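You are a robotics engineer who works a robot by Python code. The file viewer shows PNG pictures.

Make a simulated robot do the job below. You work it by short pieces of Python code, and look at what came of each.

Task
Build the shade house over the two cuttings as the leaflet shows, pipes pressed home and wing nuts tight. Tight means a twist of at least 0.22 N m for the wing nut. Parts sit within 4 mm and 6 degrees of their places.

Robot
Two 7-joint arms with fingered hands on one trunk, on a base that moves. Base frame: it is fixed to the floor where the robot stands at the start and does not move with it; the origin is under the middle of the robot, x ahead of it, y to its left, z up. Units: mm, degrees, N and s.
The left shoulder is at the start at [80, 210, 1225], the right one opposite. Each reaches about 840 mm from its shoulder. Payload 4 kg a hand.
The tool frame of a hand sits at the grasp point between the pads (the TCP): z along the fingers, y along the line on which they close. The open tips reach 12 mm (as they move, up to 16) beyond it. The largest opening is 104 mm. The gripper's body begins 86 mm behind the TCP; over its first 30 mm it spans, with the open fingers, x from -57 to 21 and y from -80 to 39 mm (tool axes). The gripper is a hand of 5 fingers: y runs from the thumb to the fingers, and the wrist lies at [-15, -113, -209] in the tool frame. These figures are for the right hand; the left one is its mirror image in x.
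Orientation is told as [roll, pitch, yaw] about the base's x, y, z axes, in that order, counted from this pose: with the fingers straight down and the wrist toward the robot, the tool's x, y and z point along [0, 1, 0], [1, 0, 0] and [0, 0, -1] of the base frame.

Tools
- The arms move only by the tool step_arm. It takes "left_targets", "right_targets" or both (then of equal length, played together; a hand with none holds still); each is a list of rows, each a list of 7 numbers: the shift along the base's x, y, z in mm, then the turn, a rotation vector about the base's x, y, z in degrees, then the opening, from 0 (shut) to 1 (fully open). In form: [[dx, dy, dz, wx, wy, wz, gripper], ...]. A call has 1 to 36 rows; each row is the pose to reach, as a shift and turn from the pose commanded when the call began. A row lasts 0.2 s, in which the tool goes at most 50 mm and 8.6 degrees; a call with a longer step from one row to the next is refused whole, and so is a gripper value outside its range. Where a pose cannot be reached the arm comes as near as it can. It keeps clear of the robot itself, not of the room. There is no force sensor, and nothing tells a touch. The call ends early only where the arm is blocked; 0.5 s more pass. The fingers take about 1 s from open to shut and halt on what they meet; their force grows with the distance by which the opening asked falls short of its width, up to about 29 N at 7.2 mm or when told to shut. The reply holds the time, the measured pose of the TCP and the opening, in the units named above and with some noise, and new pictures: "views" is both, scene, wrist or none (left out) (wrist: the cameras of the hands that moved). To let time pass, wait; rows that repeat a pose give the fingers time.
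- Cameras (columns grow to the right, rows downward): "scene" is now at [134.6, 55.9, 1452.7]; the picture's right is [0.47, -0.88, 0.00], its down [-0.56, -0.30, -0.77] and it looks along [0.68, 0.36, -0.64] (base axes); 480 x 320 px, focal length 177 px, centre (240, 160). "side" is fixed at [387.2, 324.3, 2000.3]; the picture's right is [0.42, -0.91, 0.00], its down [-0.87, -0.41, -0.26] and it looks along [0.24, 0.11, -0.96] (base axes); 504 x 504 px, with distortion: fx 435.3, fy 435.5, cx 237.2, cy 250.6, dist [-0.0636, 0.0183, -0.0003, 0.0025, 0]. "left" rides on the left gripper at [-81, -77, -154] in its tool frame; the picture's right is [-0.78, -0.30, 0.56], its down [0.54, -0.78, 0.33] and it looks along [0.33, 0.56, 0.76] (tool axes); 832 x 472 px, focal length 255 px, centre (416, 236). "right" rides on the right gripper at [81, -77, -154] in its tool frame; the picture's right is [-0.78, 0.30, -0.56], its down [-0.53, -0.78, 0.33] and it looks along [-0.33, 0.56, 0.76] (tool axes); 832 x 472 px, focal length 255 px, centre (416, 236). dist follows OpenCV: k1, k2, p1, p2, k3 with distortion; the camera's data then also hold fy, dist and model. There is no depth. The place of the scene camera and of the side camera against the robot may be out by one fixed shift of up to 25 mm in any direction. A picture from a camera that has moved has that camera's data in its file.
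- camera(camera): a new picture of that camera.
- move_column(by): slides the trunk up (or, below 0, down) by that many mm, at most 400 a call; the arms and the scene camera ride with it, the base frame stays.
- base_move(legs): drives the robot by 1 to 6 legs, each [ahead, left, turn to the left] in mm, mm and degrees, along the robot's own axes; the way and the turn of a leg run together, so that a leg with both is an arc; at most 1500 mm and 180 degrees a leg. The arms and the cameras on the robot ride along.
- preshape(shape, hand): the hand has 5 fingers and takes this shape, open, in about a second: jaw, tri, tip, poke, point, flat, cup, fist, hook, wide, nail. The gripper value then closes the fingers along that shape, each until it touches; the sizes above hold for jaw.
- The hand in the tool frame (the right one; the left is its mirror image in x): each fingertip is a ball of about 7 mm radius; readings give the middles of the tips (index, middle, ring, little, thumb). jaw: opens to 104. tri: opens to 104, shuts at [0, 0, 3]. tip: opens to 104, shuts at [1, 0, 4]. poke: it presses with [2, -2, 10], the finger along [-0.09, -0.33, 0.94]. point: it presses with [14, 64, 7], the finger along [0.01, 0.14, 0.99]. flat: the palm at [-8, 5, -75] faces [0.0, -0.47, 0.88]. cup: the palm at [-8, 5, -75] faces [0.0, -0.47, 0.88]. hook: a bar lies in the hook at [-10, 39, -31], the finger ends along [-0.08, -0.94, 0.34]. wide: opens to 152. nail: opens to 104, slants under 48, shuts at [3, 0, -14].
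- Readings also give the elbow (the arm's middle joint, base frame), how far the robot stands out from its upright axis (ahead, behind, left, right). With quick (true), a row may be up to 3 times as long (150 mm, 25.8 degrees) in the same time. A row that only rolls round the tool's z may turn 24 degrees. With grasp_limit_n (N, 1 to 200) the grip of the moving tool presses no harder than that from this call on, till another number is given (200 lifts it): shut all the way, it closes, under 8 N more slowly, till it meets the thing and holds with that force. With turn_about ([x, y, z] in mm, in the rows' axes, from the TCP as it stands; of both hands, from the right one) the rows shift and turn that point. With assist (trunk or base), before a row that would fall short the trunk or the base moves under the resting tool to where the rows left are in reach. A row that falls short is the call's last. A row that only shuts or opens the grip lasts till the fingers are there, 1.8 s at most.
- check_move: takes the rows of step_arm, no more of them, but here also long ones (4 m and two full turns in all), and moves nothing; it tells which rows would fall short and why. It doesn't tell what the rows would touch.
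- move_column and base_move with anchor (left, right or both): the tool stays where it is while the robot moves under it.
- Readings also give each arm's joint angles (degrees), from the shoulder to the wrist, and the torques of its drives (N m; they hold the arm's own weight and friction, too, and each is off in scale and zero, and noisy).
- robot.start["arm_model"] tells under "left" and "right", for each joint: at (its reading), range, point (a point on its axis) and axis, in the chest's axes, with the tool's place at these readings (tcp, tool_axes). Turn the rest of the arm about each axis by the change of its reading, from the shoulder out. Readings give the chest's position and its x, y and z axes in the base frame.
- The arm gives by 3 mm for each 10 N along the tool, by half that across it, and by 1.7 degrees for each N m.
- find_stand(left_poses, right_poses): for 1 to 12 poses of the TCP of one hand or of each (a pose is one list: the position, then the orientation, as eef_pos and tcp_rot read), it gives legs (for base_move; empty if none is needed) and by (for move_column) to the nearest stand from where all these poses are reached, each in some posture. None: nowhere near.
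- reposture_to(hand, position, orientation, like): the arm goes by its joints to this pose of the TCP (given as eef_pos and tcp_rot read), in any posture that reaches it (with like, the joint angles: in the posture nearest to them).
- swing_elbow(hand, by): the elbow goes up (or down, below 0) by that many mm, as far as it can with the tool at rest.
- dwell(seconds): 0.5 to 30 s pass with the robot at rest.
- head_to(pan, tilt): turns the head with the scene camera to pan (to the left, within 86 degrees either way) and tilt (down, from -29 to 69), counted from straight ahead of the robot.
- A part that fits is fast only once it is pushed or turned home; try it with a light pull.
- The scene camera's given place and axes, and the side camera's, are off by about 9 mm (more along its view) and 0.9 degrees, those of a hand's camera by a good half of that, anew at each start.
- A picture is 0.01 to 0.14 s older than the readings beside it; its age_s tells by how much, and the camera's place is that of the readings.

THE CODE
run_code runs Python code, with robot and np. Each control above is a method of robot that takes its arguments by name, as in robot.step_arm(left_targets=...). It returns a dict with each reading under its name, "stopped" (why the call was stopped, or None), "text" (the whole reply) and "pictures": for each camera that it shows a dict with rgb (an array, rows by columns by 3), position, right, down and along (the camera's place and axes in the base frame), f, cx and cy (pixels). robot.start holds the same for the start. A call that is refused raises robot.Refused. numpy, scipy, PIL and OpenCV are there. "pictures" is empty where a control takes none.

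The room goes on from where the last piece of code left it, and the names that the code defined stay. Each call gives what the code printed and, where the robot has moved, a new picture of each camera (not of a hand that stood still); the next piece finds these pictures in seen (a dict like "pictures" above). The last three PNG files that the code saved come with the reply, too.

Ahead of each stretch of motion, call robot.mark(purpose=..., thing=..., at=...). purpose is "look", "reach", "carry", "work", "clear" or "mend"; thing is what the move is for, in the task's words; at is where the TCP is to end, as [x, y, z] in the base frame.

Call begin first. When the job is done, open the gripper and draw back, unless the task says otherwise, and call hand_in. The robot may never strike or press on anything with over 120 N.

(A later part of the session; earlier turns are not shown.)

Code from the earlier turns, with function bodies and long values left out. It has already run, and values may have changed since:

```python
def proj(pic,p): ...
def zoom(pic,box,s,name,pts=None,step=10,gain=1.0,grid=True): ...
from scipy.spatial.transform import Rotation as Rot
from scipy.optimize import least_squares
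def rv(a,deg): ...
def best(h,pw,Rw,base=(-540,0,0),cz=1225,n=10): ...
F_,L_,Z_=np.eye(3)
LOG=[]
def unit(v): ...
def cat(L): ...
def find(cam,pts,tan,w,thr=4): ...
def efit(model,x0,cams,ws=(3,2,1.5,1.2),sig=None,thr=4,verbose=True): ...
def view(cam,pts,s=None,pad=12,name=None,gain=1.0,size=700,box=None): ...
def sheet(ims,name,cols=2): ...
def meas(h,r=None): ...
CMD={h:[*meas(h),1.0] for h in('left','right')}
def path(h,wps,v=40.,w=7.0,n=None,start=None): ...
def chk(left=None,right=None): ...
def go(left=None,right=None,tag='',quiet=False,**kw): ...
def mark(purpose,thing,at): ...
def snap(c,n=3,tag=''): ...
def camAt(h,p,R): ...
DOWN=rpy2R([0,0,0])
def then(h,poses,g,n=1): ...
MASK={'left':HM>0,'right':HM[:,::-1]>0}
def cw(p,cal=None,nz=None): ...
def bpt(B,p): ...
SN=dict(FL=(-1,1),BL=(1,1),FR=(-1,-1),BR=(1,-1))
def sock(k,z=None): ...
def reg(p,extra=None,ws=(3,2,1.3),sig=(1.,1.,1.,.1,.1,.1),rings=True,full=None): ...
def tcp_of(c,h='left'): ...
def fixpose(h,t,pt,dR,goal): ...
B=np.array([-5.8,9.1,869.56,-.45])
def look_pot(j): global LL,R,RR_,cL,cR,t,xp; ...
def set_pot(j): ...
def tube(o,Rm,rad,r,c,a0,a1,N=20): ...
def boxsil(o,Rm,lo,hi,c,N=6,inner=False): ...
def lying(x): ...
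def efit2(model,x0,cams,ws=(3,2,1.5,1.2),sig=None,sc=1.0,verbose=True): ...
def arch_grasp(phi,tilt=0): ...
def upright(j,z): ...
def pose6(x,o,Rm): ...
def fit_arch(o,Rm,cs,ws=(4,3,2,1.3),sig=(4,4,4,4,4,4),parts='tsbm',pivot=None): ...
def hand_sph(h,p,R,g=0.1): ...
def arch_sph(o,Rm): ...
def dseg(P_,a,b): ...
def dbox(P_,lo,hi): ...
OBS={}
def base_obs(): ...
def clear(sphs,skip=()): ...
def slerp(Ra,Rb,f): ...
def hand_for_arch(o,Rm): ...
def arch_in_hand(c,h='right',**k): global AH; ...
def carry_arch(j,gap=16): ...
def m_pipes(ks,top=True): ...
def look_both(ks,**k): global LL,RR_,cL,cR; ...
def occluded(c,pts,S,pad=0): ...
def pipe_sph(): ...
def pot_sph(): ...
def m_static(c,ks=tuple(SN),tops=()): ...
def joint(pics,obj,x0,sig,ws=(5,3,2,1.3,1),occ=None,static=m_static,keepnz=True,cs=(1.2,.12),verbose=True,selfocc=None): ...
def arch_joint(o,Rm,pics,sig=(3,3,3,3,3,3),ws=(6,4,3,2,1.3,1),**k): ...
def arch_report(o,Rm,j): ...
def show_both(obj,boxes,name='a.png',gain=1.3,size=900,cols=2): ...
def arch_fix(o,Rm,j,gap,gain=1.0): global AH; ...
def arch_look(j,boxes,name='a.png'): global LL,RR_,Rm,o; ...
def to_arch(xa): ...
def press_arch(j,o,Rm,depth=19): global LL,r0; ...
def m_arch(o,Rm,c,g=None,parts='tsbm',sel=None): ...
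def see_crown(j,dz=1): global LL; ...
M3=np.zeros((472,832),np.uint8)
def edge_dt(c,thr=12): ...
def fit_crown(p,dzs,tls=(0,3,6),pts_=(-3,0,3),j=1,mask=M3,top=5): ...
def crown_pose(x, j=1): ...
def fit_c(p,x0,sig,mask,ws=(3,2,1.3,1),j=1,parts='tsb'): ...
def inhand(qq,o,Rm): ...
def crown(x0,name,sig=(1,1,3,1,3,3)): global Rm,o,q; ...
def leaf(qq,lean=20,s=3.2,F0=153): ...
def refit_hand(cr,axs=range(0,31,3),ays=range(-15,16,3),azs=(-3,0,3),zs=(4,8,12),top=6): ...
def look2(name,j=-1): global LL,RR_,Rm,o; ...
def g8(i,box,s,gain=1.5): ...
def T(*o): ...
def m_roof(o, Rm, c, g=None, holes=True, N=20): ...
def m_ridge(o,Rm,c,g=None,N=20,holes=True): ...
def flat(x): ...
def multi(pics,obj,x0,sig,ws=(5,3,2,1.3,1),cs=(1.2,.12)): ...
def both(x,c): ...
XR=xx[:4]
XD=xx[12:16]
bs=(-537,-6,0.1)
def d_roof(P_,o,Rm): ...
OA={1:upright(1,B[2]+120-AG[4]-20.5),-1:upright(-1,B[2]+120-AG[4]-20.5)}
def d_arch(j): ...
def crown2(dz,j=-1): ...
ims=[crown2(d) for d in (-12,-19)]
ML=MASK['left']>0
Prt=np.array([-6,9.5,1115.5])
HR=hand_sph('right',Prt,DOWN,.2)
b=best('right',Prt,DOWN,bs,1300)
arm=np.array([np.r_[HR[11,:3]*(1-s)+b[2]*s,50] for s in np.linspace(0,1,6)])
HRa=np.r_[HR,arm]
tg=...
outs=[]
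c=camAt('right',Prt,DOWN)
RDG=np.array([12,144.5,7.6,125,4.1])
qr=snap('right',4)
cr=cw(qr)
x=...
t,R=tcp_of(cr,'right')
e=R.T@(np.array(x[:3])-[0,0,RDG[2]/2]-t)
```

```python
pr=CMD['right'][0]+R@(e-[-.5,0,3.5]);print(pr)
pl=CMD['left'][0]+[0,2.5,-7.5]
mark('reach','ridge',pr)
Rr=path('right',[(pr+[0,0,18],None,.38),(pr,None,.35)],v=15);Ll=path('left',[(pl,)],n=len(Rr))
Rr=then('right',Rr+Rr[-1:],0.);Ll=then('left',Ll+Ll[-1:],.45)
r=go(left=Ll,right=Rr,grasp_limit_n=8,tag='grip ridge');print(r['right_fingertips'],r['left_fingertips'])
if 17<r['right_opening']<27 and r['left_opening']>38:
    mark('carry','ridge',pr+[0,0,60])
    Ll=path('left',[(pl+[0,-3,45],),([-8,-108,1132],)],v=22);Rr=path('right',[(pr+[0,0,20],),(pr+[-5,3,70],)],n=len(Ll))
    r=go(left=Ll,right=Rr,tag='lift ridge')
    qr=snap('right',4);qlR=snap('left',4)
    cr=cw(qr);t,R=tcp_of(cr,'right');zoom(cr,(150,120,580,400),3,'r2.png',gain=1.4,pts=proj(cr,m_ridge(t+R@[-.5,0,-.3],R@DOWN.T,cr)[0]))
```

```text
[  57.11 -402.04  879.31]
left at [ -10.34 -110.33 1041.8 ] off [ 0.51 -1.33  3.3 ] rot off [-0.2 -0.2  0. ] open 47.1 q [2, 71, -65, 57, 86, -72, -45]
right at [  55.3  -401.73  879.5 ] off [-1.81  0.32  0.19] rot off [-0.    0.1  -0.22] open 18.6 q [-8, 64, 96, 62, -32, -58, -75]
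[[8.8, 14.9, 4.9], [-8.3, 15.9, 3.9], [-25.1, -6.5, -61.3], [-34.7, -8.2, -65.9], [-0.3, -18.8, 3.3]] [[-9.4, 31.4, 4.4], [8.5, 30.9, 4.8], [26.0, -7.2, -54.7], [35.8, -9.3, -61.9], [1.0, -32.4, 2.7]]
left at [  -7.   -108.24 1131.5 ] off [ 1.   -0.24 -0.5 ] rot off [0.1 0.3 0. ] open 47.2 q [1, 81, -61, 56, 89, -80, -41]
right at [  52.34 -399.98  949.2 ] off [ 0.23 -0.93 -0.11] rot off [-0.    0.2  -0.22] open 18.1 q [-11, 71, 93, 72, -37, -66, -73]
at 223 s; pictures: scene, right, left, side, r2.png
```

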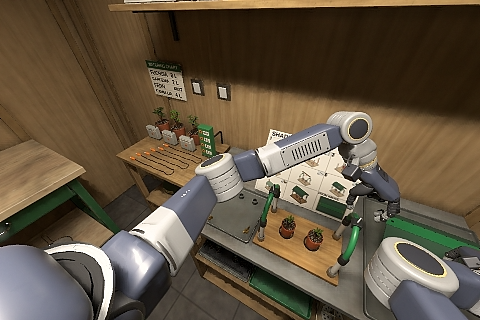

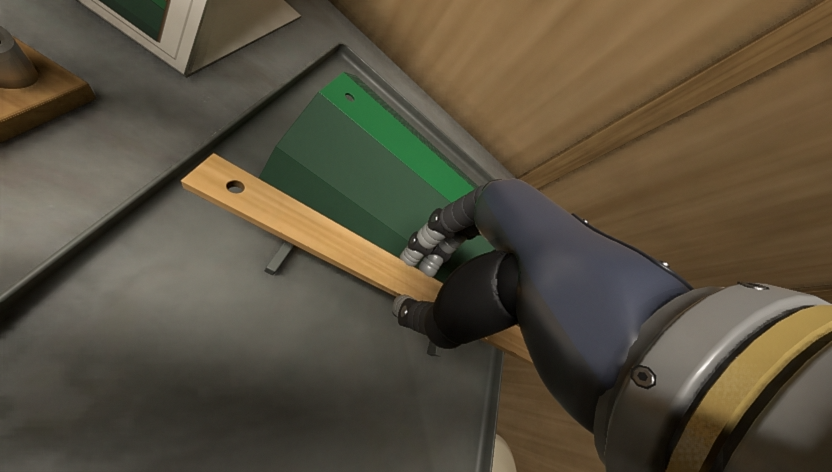

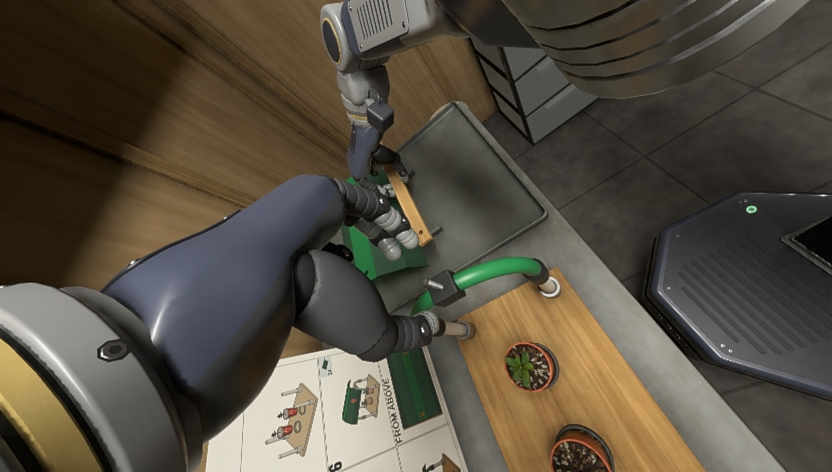

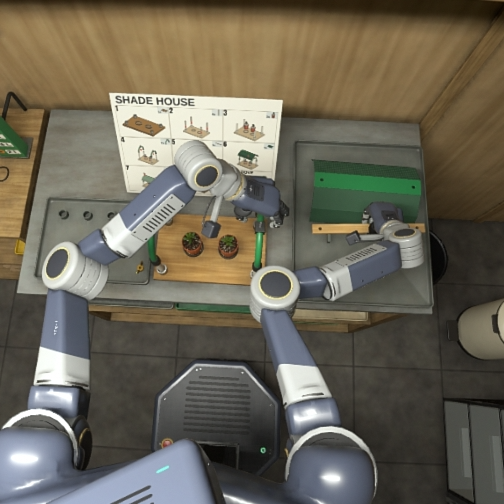

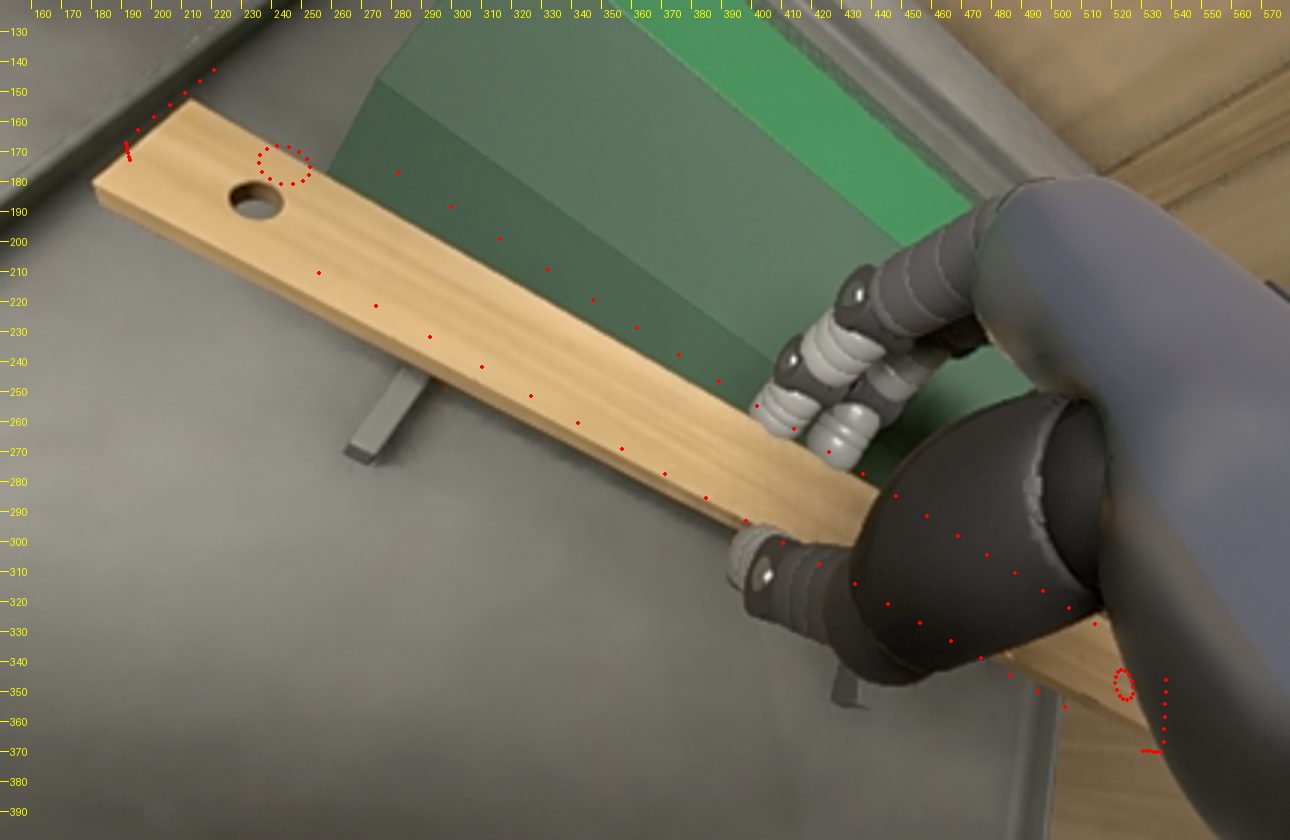

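```python
def rigid(o,Rm,x,pv=None):
    pv=o if pv is None else pv;Q=Rot.from_rotvec(np.radians(x[3:6])).as_matrix();return pv+Q@(o-pv)+x[:3],Q@Rm
t,R=tcp_of(cr,'right');od,Rd=t+R@[-.5,-1.7,-.3],rv(Z_,4)@R@DOWN.T
qlR['nz']=np.array([-1,-2,.5,0,0,0.])
oa,Ra=arch_joint(*OA[-1],[qlR],sig=(1,1,1.5,1.5,.7,.5));arch_report(oa,Ra,-1);OA[-1]=(oa,Ra);print('stud R',oa+Ra@[0,0,104])
cl=cw(qlR);cr=cw(qr)
x=efit(lambda x,c:m_ridge(*rigid(od,Rd,x),c),np.zeros(6),[cr],ws=(6,4,3,2,1.3),sig=np.array([3,3,1.5,3,5,4])/3)
od,Rd=rigid(od,Rd,x);DH=(R.T@(od-t),R.T@Rd);print(DH[0],np.degrees(Rot.from_matrix(DH[1]@DOWN).as_rotvec()))
sheet([view(cr,m_ridge(od,Rd,cr)[0],gain=1.4,size=1100,box=(150,120,580,400)),view(cl,np.r_[m_ridge(od,Rd,cl)[0],m_arch(oa,Ra,cl)[0]],gain=1.4,size=760,box=(370,160,560,340))],'r1.png')
def ridge_sph(o,Rm): return np.array([np.r_[o+Rm@[0,s,-4],13] for s in np.linspace(-135,135,19)])
def hand_for(o,Rm,H): R=Rm@H[1].T;return o-R@H[0],R
og=bpt(B,[0,0,1104.5+14+7.6-B[2]]);pf,Rf=hand_for(og,rv(Z_,B[3]),DH)
p0,R0_,_=CMD['right']
PR=path('right',[([35,-385,1040],),([5,-300,1135],slerp(R0_,Rf,.5)),([-5,-120,1148],Rf),(pf+[0,-25,8],),(pf,Rf)],v=38)
Robs=rv(Z_,-45)@rv(L_,-30)@DOWN;Pobs=np.array([-20,225,1092.])
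p0,R0_,_=CMD['left']
PL=path('left',[([-10,20,1160],slerp(R0_,Robs,.25)),([-15,150,1165],slerp(R0_,Robs,.7)),(Pobs+[0,-5,25],Robs),(Pobs,Robs)],n=len(PR)-4);PL+=PL[-1:]*4
clear([hand_sph('left',*x) for x in PL]);clear([hand_sph('right',p,R_,.2) for p,R_,g in PR]);clear([ridge_sph(p+R_@DH[0],R_@DH[1]) for p,R_,g in PR],skip=('ridge',))
def gap(A,B_): return (np.linalg.norm(A[:,None,:3]-B_[None,:,:3],axis=2)-A[:,None,3]-B_[None,:,3]).min()
print([round(gap(hand_sph('left',*a),np.r_[hand_sph('right',b[0],b[1],.2),ridge_sph(b[0]+b[1]@DH[0],b[1]@DH[1])])) for a,b in zip(PL,PR)])
chk(left=PL,right=PR)
```

```text
joint [ 0.82 -0.11  1.62 -0.67 -0.29 -0.28] med 0.23 [('left', [-0.4, -1.8, -0.0, 0.1, 0.1, -0.1], 169, 92)]
FR mouth minus pipe top [  1.18  -0.91 -18.96]
BR mouth minus pipe top [  1.2   -1.6  -18.25]
turn needed [0.67 0.29 0.28]
stud R [  -6.26 -115.13 1105.65]
fit [ 0.33  0.31 -3.3  -0.37 -0.18 -1.32] med px 0.14 n=56
[-0.18 -1.36  3.  ] [-0.17 -0.38 -2.67]
{'archR': (19, 0, 0), 'archL': (43, 6, 1)}
{'archR': (32, 11, 1)}
{'archR': (3, 15, 1), 'archL': (5, 15, 17)}
[146, 172, 199, 221, 220, 221, 227, 228, 225, 215, 186, 151, 114, 78, 50, 37]
every row is in reach
left fingertips at the last pose, as now bent (base frame): [[569.0, 700.0, 1104.0], [576.0, 716.0, 1104.0], [525.0, 755.0, 1136.0], [524.0, 767.0, 1141.0], [522.0, 729.0, 1074.0]]
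right fingertips at the last pose, as now bent (base frame): [[652.0, 538.0, 1124.0], [659.0, 523.0, 1125.0], [645.0, 499.0, 1195.0], [648.0, 488.0, 1199.0], [623.0, 520.0, 1127.0]]
at 223 s; pictures: scene, side, r1.png
```

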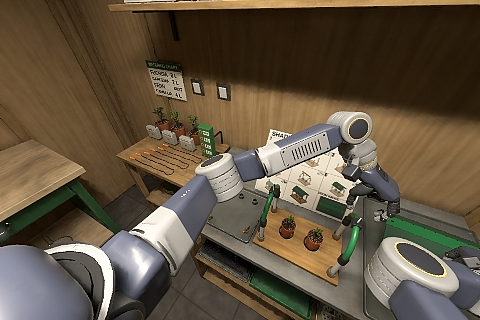

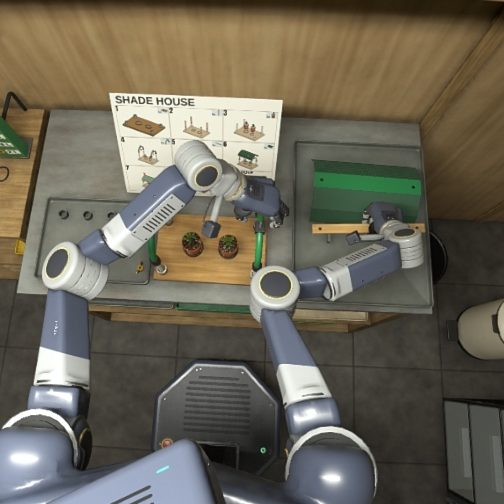

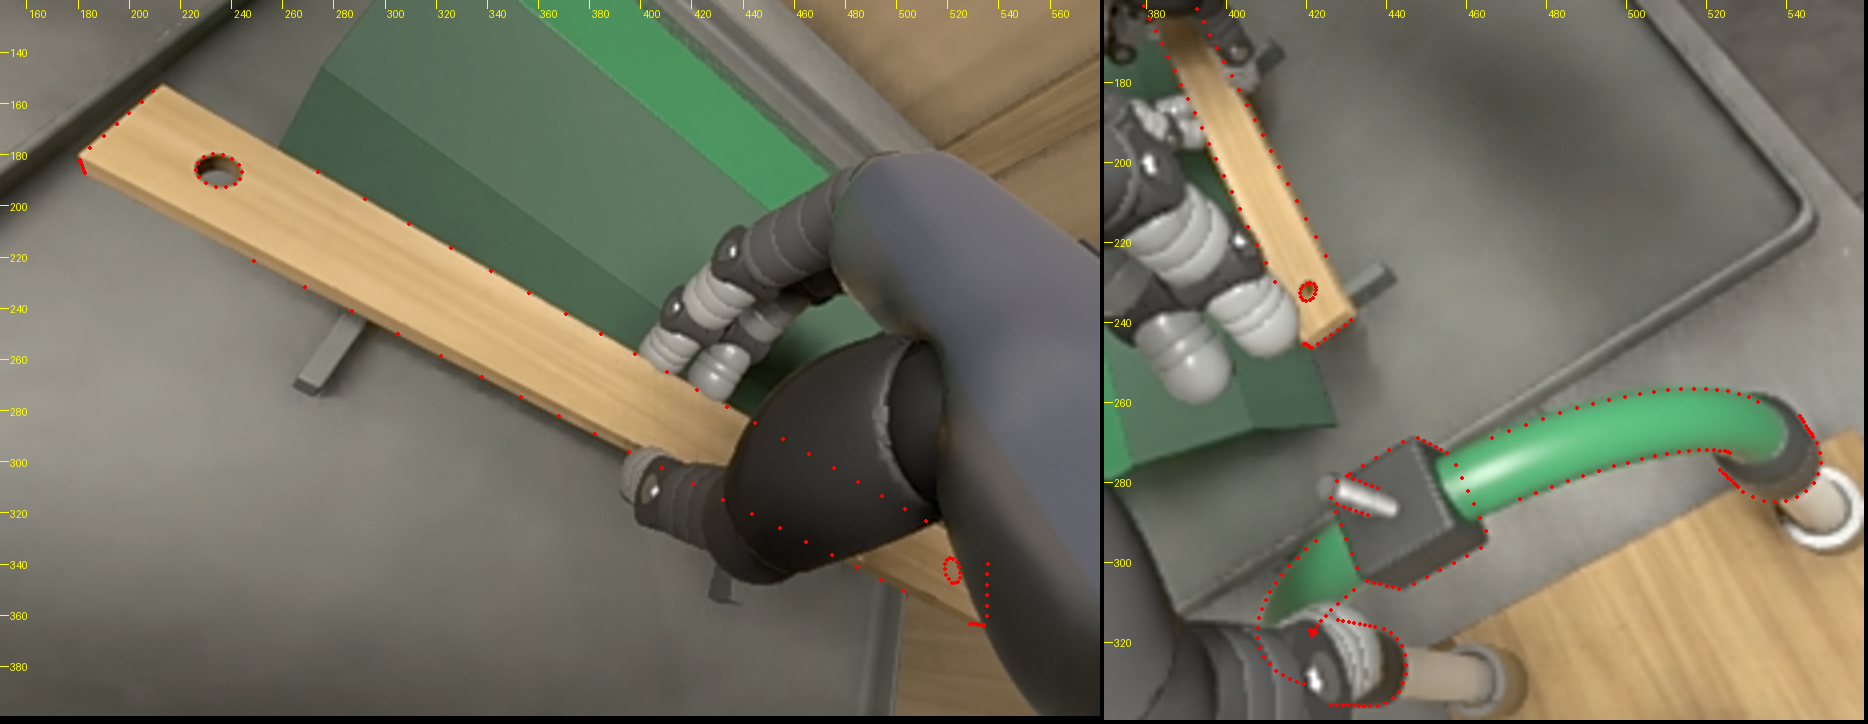

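```python
qg=[x for x in LOG if x.get('tag')=='grip ridge' and x['cam']=='right'][-1];ims=[]
for q_ in (qg,qr):
    c=cw(q_);t_,R_=tcp_of(c,'right');ft=np.array(q_['rd']['right_fingertips'])[[0,1,4]]@R_.T+t_
    o_,Rr_=t_+R_@DH[0],R_@DH[1]
    ims.append(zoom(c,(370,230,460,330),9,None,gain=1.5,pts=np.r_[proj(c,ft),proj(c,m_ridge(o_,Rr_,c,N=60)[0])]))
    x=efit(lambda x,c:m_ridge(*rigid(o_,Rr_,x),c),np.zeros(6),[c],ws=(3,2,1.3),sig=np.array([3,3,5,3,5,4])/3);print(t_,rigid(o_,Rr_,x)[0])
sheet(ims,'r2.png')
```

```text
fit [-1.14  0.03  3.5   0.47  0.87 -0.15] med px 0.17 n=65
[  54.7  -402.32  879.83] [  52.2  -402.47  880.34]
fit [-0.38  0.02  0.4  -0.15 -0.42 -0.18] med px 0.16 n=58
[  51.36 -399.88  949.05] [  49.61 -400.05  946.46]
at 223 s; pictures: r2.png
```

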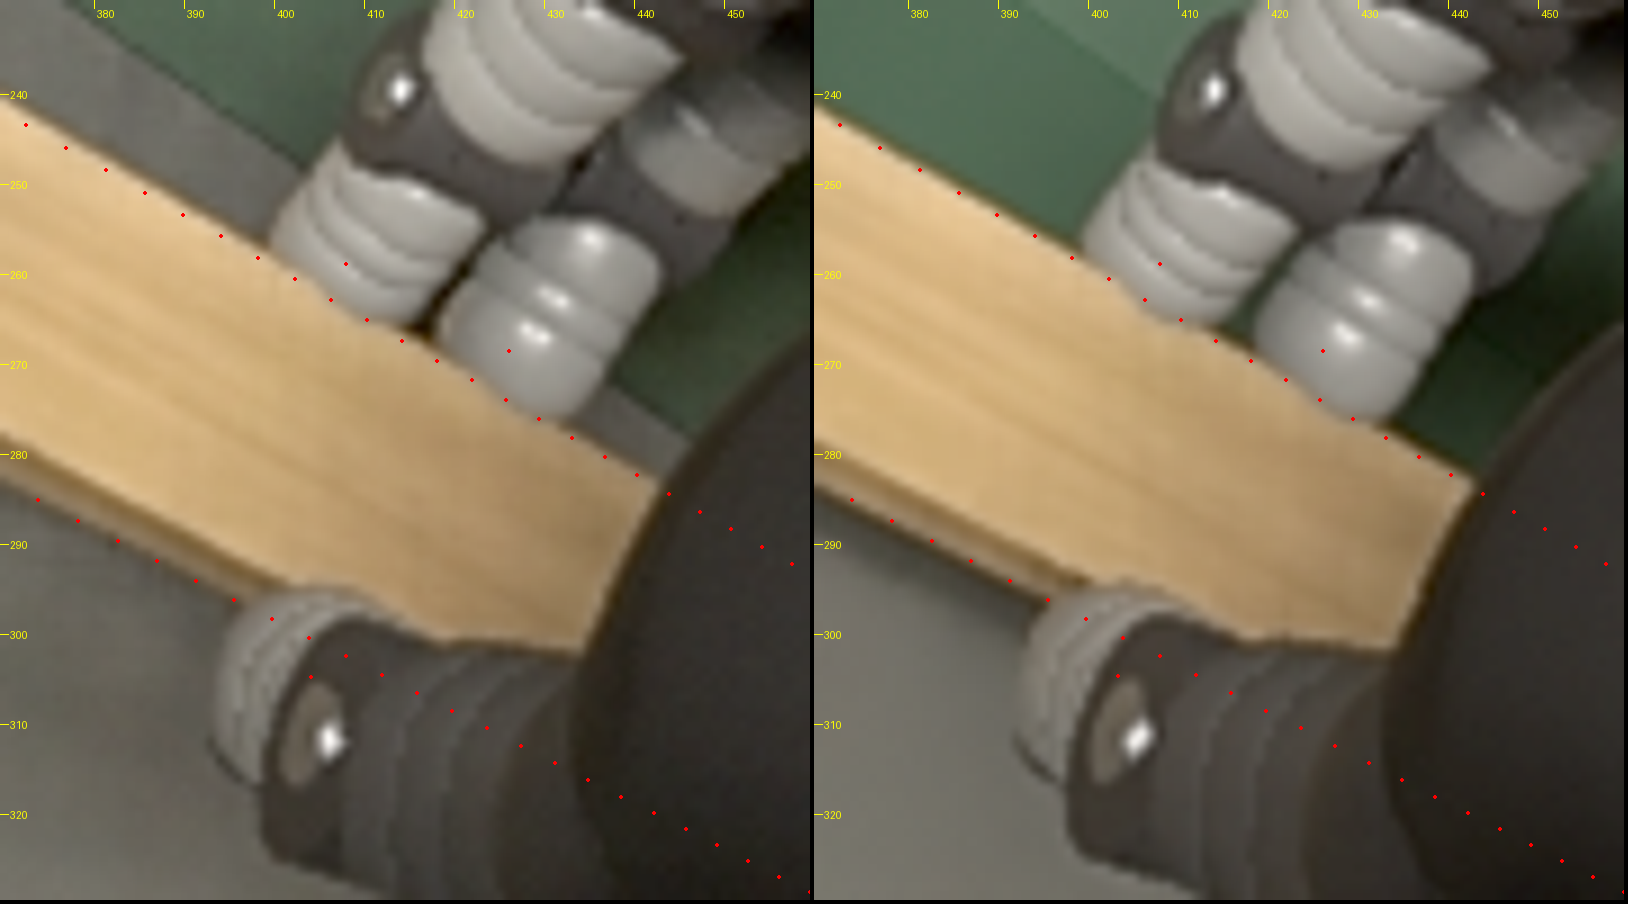

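```python
mark('carry','ridge',pf)
r=go(left=PL+PL[-1:],right=PR+PR[-1:],tag='ridge over')
LL=snap('left',4);RR_=snap('right',4)
cL=cw(LL);cR=cw(RR_);t,R=tcp_of(cR,'right');od,Rd=t+R@DH[0],R@DH[1]
def allm(c): return np.r_[m_ridge(od,Rd,c)[0],m_arch(*OA[1],c)[0],m_arch(*OA[-1],c)[0],m_static(c)[0]]
sheet([zoom(c,(0,0,832,472),2,None,pts=proj(c,allm(c)),grid=False) for c in (cL,cR)],'r1.png',cols=1)
```

```text
left at [ -17.95  224.5  1095.4 ] off [ 2.05 -0.5   3.4 ] rot off [0.01 0.13 0.15] open 47.1 q [67, 39, -53, 98, 82, -70, -44]
right at [  -5.63    8.15 1128.6 ] off [-1.2  -1.04 -0.5 ] rot off [-0.08  0.02  0.12] open 17.8 q [-74, 79, 71, 89, -73, -72, -8]
at 228 s; pictures: scene, right, left, side, r1.png
```

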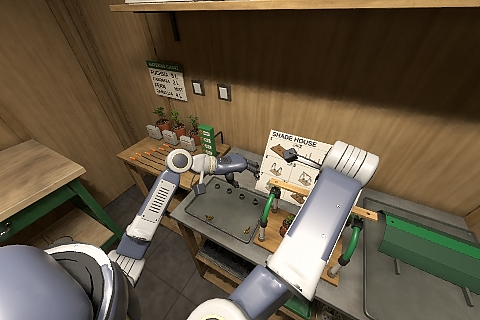

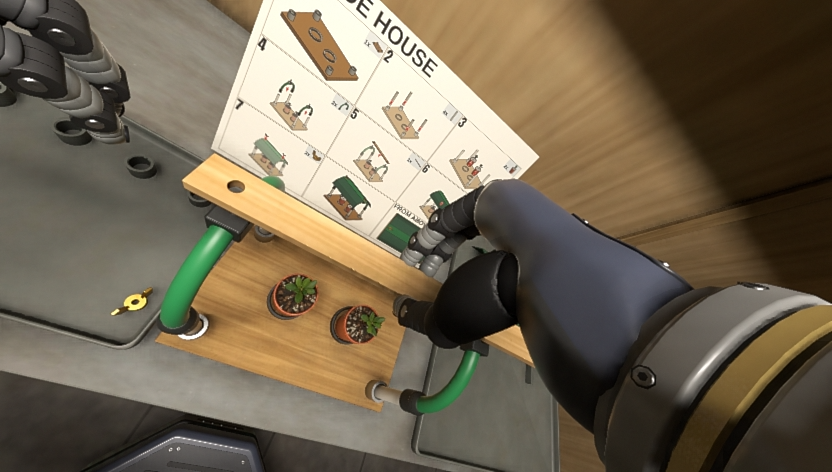

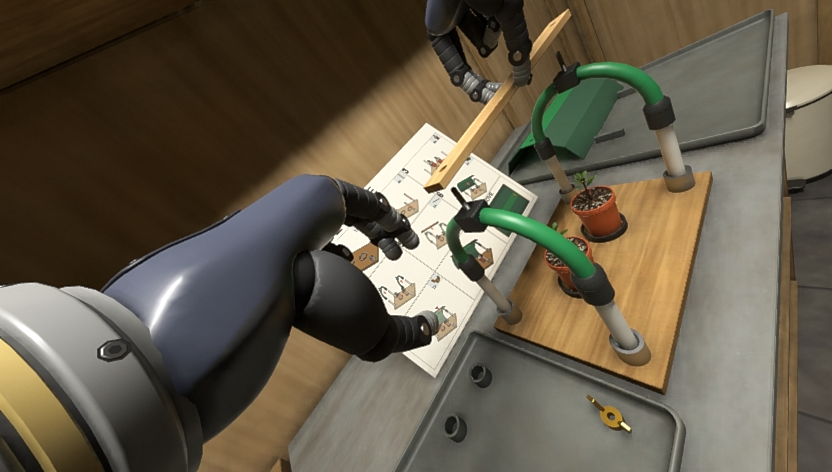

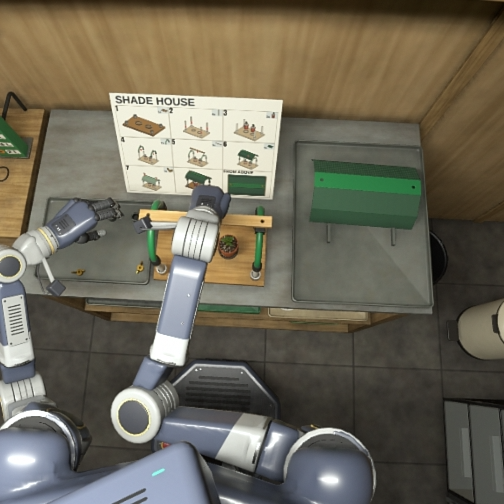

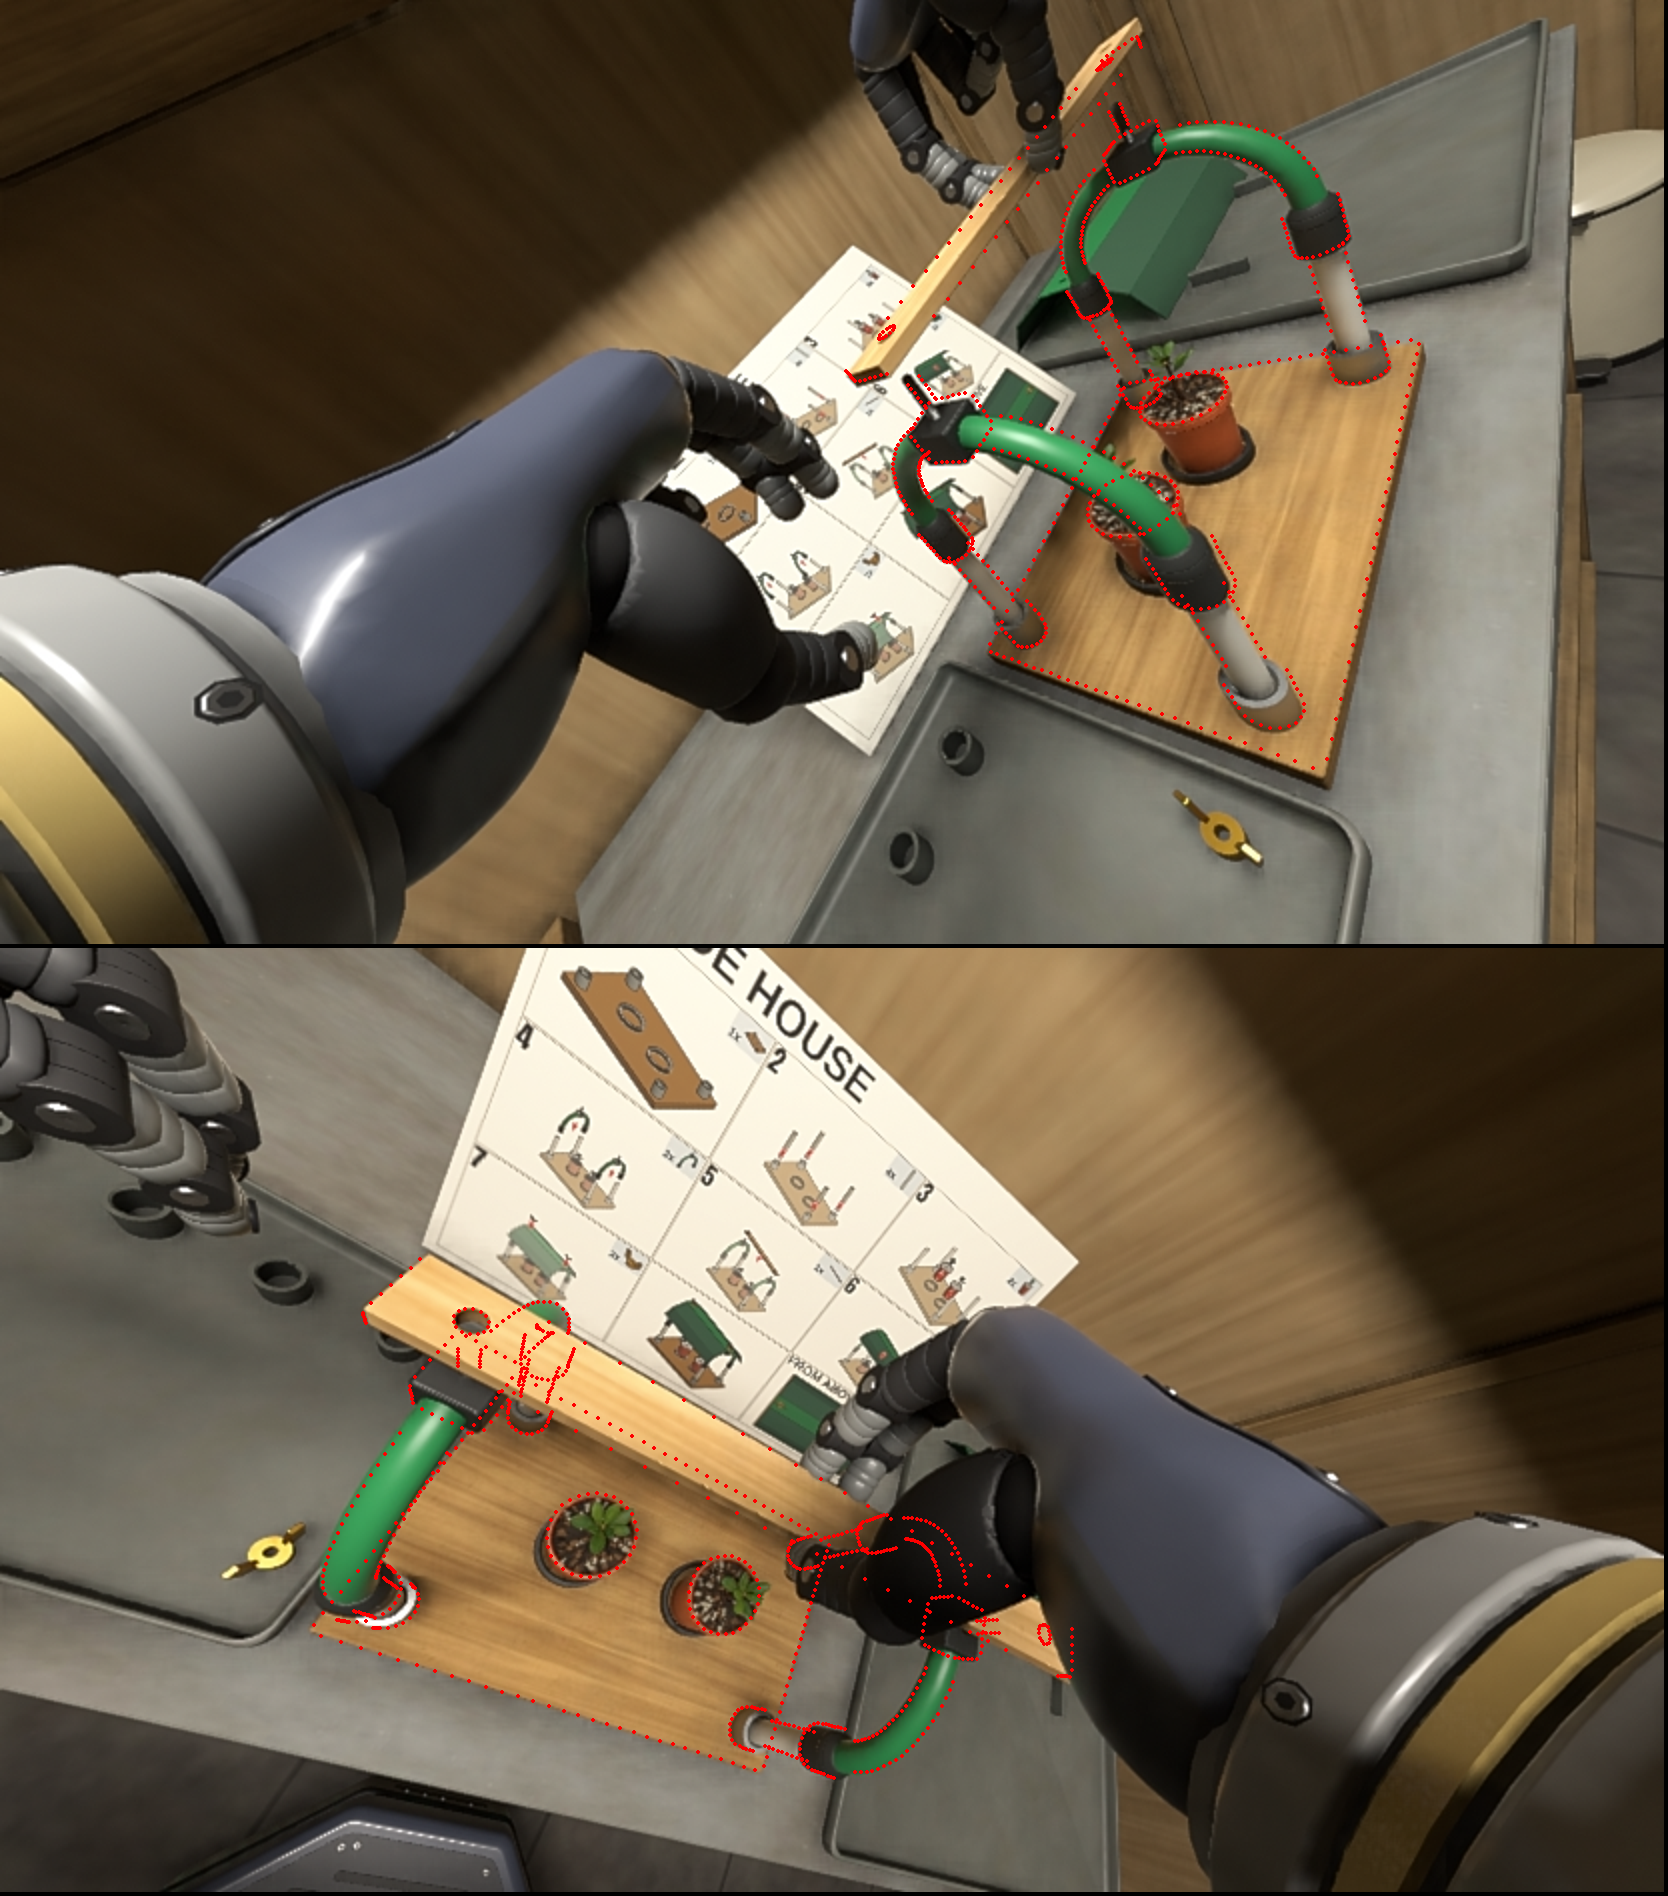

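```python
def box_occ(c,pts,o,Rm,lo,hi):
    a=(c['position']-o)@Rm;d=(pts-o)@Rm-a;d=np.where(np.abs(d)<1e-9,1e-9,d)
    t0=(np.array(lo)-a)/d;t1=(np.array(hi)-a)/d;tn=np.minimum(t0,t1).max(1);tf=np.maximum(t0,t1).min(1);return (tn<tf)&(tn>0)&(tn<.995)
def ridge_occ(c,pts,o,Rm,pad=1.5): return box_occ(c,pts,o,Rm,[-12-pad,-145-pad,-7.6-pad],[12+pad,145+pad,pad])
def scene_fit(pics,objs,ws=(4,3,2,1.3,1),cs=(1.5,.12),verbose=True):
    """objs: list of dict(o,R,model(o,R,c,sel),sig,occ(c,pts,o,R),pv)"""
    n=6*len(objs);x=np.r_[np.zeros(n),np.concatenate([p.get('nz',np.zeros(6)) for p in pics])];pri=np.zeros(len(x))
    sg=np.r_[np.concatenate([ob['sig'] for ob in objs]),np.tile([cs[0]]*3+[cs[1]]*3,len(pics))]
    ps=lambda x,k:rigid(objs[k]['o'],objs[k]['R'],x[6*k:6*k+6],objs[k].get('pv'))
    for w in ws:
        D=[];ex=[]
        for i,p in enumerate(pics):
            c=cw(p,nz=x[n+6*i:n+6*i+6]);sel={};items=[]
            S=np.concatenate([hand_sph(h,*meas(h,p['rd']),min(p['rd'][h+'_opening']/104,1.4)) for h in('left','right') if h!=p['cam']]+[pipe_sph()])
            for k in range(-1,len(objs)):
                pts,tan=m_static(c) if k<0 else objs[k]['model'](*ps(x,k),c,sel)
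                e,nn,ok=find(c,pts,tan,min(w,3) if k<0 else w);ok&=~occluded(c,pts,np.r_[S,pot_sph()] if k<0 else S)
                for m,ob in enumerate(objs):
                    if m!=k: ok&=~ob['occ'](c,pts,*ps(x,m))
                items.append((k,pts[ok],e[ok],nn[ok],ok))
            D.append((items,sel,{k:c[k] for k in('roofvis','ridgesel') if k in c}))
        def f(x):
            r=[]
            for i,(items,sel,ex) in enumerate(D):
                c=cw(pics[i],nz=x[n+6*i:n+6*i+6]);c.update(ex)
                for k,pts,e,nn,ok in items:
                    if not ok.any(): continue
                    if k>=0:
                        ob=objs[k];o0,R0=ps(xs,k);o1,R1=ps(x,k);pts=(pts-o0)@R0@R1.T+o1
                    r.append(((proj(c,pts)-e)*nn).sum(1)/.5)
            r=np.concatenate(r);k=max(1,w*.7);return np.r_[np.sign(r)*k*np.sqrt(np.log1p((r/k)**2)),(x-pri)/sg]
        xs=x.copy();s=least_squares(f,x,max_nfev=8);x=s.x
    for i,p in enumerate(pics): p['nz']=x[n+6*i:n+6*i+6].copy()
    if verbose: print('med %.2f'%(np.median(np.abs(s.fun))*.5),x[:n].reshape(-1,6).round(1).tolist(),[(p['cam'],p['nz'].round(1).tolist(),[int(it[4].sum()) for it in d[0]]) for p,d in zip(pics,D)])
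    return [ps(x,k) for k in range(len(objs))]
def ob_arch(j,sig=(1,1,1.5,1.5,.7,.5)): return dict(o=OA[j][0],R=OA[j][1],pv=OA[j][0]+OA[j][1]@[0,0,-20],sig=np.array(sig,float),model=lambda o,R,c,sel:m_arch(o,R,c,sel=sel.setdefault(j,{})),occ=lambda c,pts,o,R:occluded(c,pts,arch_sph(o,R)))
def ob_ridge(o,R,sig=(3,3,3,2,4,2)): return dict(o=o,R=R,sig=np.array(sig,float),model=lambda o,R,c,sel:m_ridge(o,R,c,N=36),occ=ridge_occ)
LL['nz']=np.zeros(6);reg(LL,m_pipes(list(SN),top=False),rings=False,ws=(4,3,2,1.3),sig=(1.5,1.5,1.5,.12,.12,.12));reg(RR_,rings=False,ws=(4,3,2,1.3),sig=(1.5,1.5,1.5,.12,.12,.12))
cL=cw(LL);cR=cw(RR_)
# start from picked points: the far top corner and the left hole in both pictures
def f(x):
    o_,R_=rigid(od,Rd,x);return np.r_[proj(cL,np.array([o_+R_@[-12,-144.5,0],o_+R_@[0,125,0]])).ravel()-[568.5,9.5,441.5,166.5],(proj(cR,m_ridge(o_,R_,cR)[0])-proj(cR,m_ridge(od,Rd,cR)[0]))[::6].ravel()*.3,x*.1]
x=least_squares(f,np.zeros(6)).x;print(x);od,Rd=rigid(od,Rd,x)
OA[1],OA[-1],(od,Rd)=scene_fit([LL,RR_],[ob_arch(1),ob_arch(-1),ob_ridge(od,Rd)])
def stud(j,u=104): return OA[j][0]+OA[j][1]@[0,0,u]
def ridge_report(o,R,th=7.6):
    for j in(1,-1): print(j,'stud',stud(j),'hole bottom minus stud tip',o+R@[0,j*125,-th]-stud(j))
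    print('tilt',np.degrees(Rot.from_matrix(R).as_rotvec()))
ridge_report(od,Rd)
for j in(1,-1): arch_report(*OA[j],j)
def show_ridge(name):
    cL=cw(LL);cR=cw(RR_);al=lambda c:np.r_[m_ridge(od,Rd,c,N=36)[0],m_arch(*OA[1],c)[0],m_arch(*OA[-1],c)[0]]
    sheet([view(cL,al(cL),gain=1.4,size=620,box=(410,150,510,250)),view(cL,al(cL),gain=1.4,size=620,box=(510,0,610,100)),view(cR,al(cR),gain=1.3,size=620,box=(170,140,290,260))],name,cols=3)
show_ridge('r2.png')
```

```text
reg left [ 2.82 -2.1   0.2  -0.07 -0.32 -0.08] n 266 med 0.23
reg right [ 0.1   0.4  -0.04  0.08 -0.06 -0.09] n 106 med 0.19
[-1.33  0.06  2.24 -0.72  4.01 -0.48]
med 0.27 [[0.3, 0.0, -0.2, 0.1, -0.1, -0.5], [-0.4, -1.6, -1.9, -0.3, 0.1, -0.0], [-0.0, -0.7, 1.2, -1.3, -2.0, -0.3]] [('left', [2.2, -1.8, 0.5, -0.0, -0.2, -0.1], [283, 168, 177, 109]), ('right', [1.8, 1.4, 0.1, 0.2, -0.2, -0.1], [137, 90, 65, 62])]
1 stud [  -4.86  133.4  1103.59] hole bottom minus stud tip [-2.46 -2.77 13.17]
-1 stud [  -6.47 -116.19 1103.73] hole bottom minus stud tip [-5.86 -2.92 23.27]
tilt [-2.32  2.18 -1.19]
FL mouth minus pipe top [  0.28   0.64 -20.83]
BL mouth minus pipe top [  0.3   -0.59 -20.5 ]
turn needed [-0.12  0.14  0.5 ]
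FR mouth minus pipe top [  0.72  -2.52 -20.74]
BR mouth minus pipe top [  0.74  -3.31 -20.28]
turn needed [0.92 0.18 0.33]
at 228 s; pictures: r2.png
```

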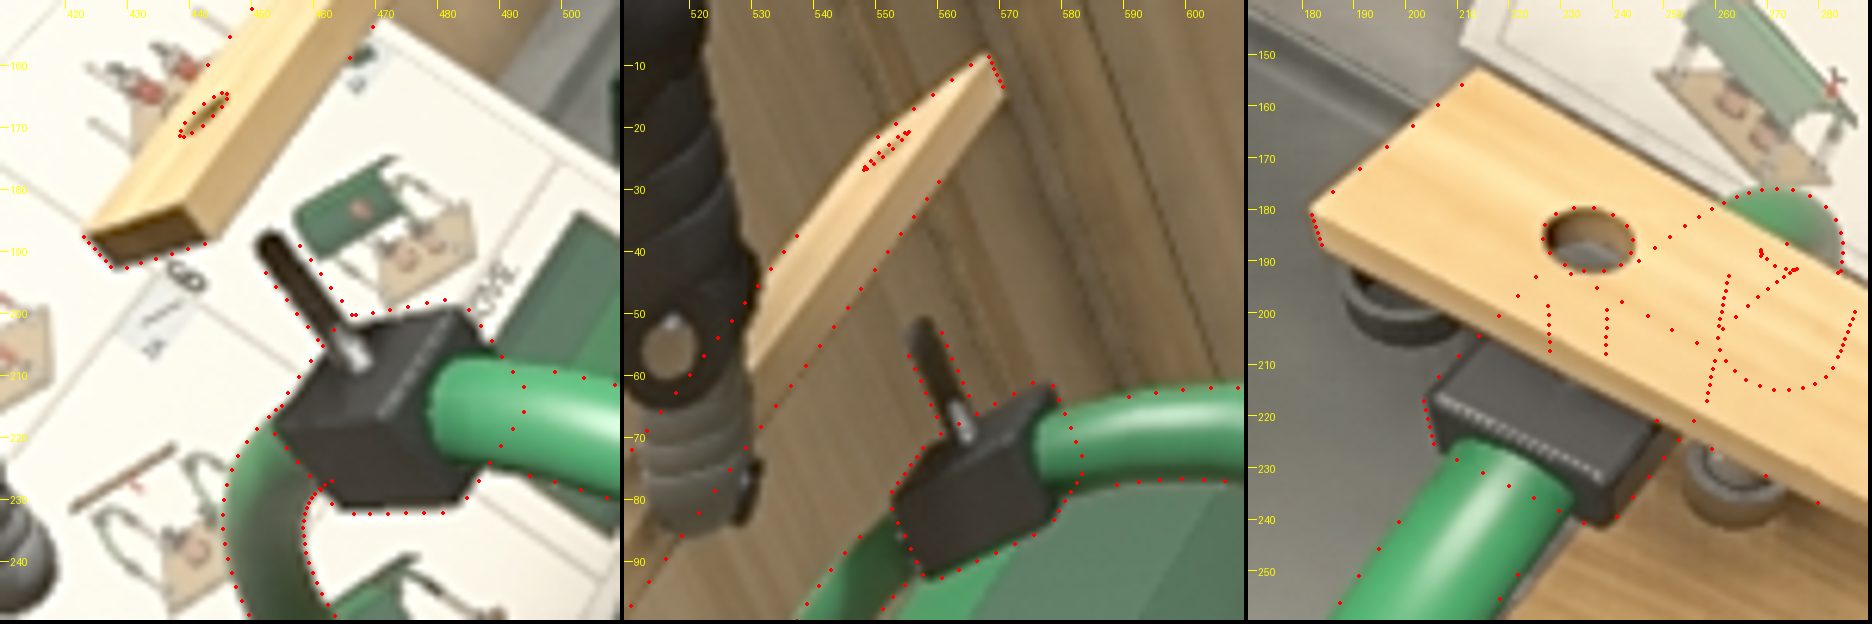

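```python
def goal_on_studs(gap,th):
    a=unit(stud(1)-stud(-1));a=unit(a*[1,1,0]);Rg_=np.c_[np.cross(a,Z_),a,Z_];return (stud(1)+stud(-1))/2+[0,0,gap+th],Rg_
def fix_flat(o,R,gap,th,gain=1.):
    t,Rh=tcp_of(cw(RR_),'right');og,Rg_=goal_on_studs(gap,th);dR=Rot.from_rotvec(gain*Rot.from_matrix(Rg_@R.T).as_rotvec()).as_matrix()
    return fixpose('right',t,o,dR,o+(og-o)*[gain,gain,1]),(Rh.T@(o-t),Rh.T@R)
(p1,R1),DH=fix_flat(od,Rd,4,7.6)
mark('carry','ridge',p1)
r=go(right=then('right',path('right',[(p1,R1)],n=4),0.,2),tag='ridge rim')
def look_ridge(name,sig=(2,2,2,1,1.5,1),asig=(.7,.7,.7,.7,.4,.3)):
    global LL,RR_,od,Rd
    nl=LL['nz'];nr=RR_['nz'];LL=snap('left',4);RR_=snap('right',4);LL['nz']=nl;RR_['nz']=nr*.5
    t,R=tcp_of(cw(RR_),'right');od,Rd=t+R@DH[0],R@DH[1]
    OA[1],OA[-1],(od,Rd)=scene_fit([LL,RR_],[ob_arch(1,asig),ob_arch(-1,asig),ob_ridge(od,Rd,sig)]);ridge_report(od,Rd);show_ridge(name)
look_ridge('r1.png')
```

```text
right at [  -2.32   12.52 1115.5 ] off [-1.78  0.74  0.54] rot off [-0.29  0.11  0.33] open 17.8 q [-74, 77, 73, 91, -68, -69, -10]
med 0.27 [[0.0, -0.1, 0.0, -0.0, -0.0, -0.0], [-0.0, -0.1, 0.1, -0.4, -0.1, 0.0], [-0.9, -0.6, -0.1, 0.0, 0.1, 0.1]] [('left', [2.3, -1.9, 0.4, -0.0, -0.2, -0.1], [279, 163, 173, 108]), ('right', [1.8, 1.7, -0.2, 0.1, -0.3, -0.1], [166, 92, 74, 65])]
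1 stud [  -4.93  133.36 1103.6 ] hole bottom minus stud tip [-0.62  1.5   4.74]
-1 stud [  -6.75 -115.54 1103.78] hole bottom minus stud tip [0.52 0.4  4.89]
tilt [-0.08 -0.04 -0.16]
at 229 s; pictures: scene, right, side, r1.png
```

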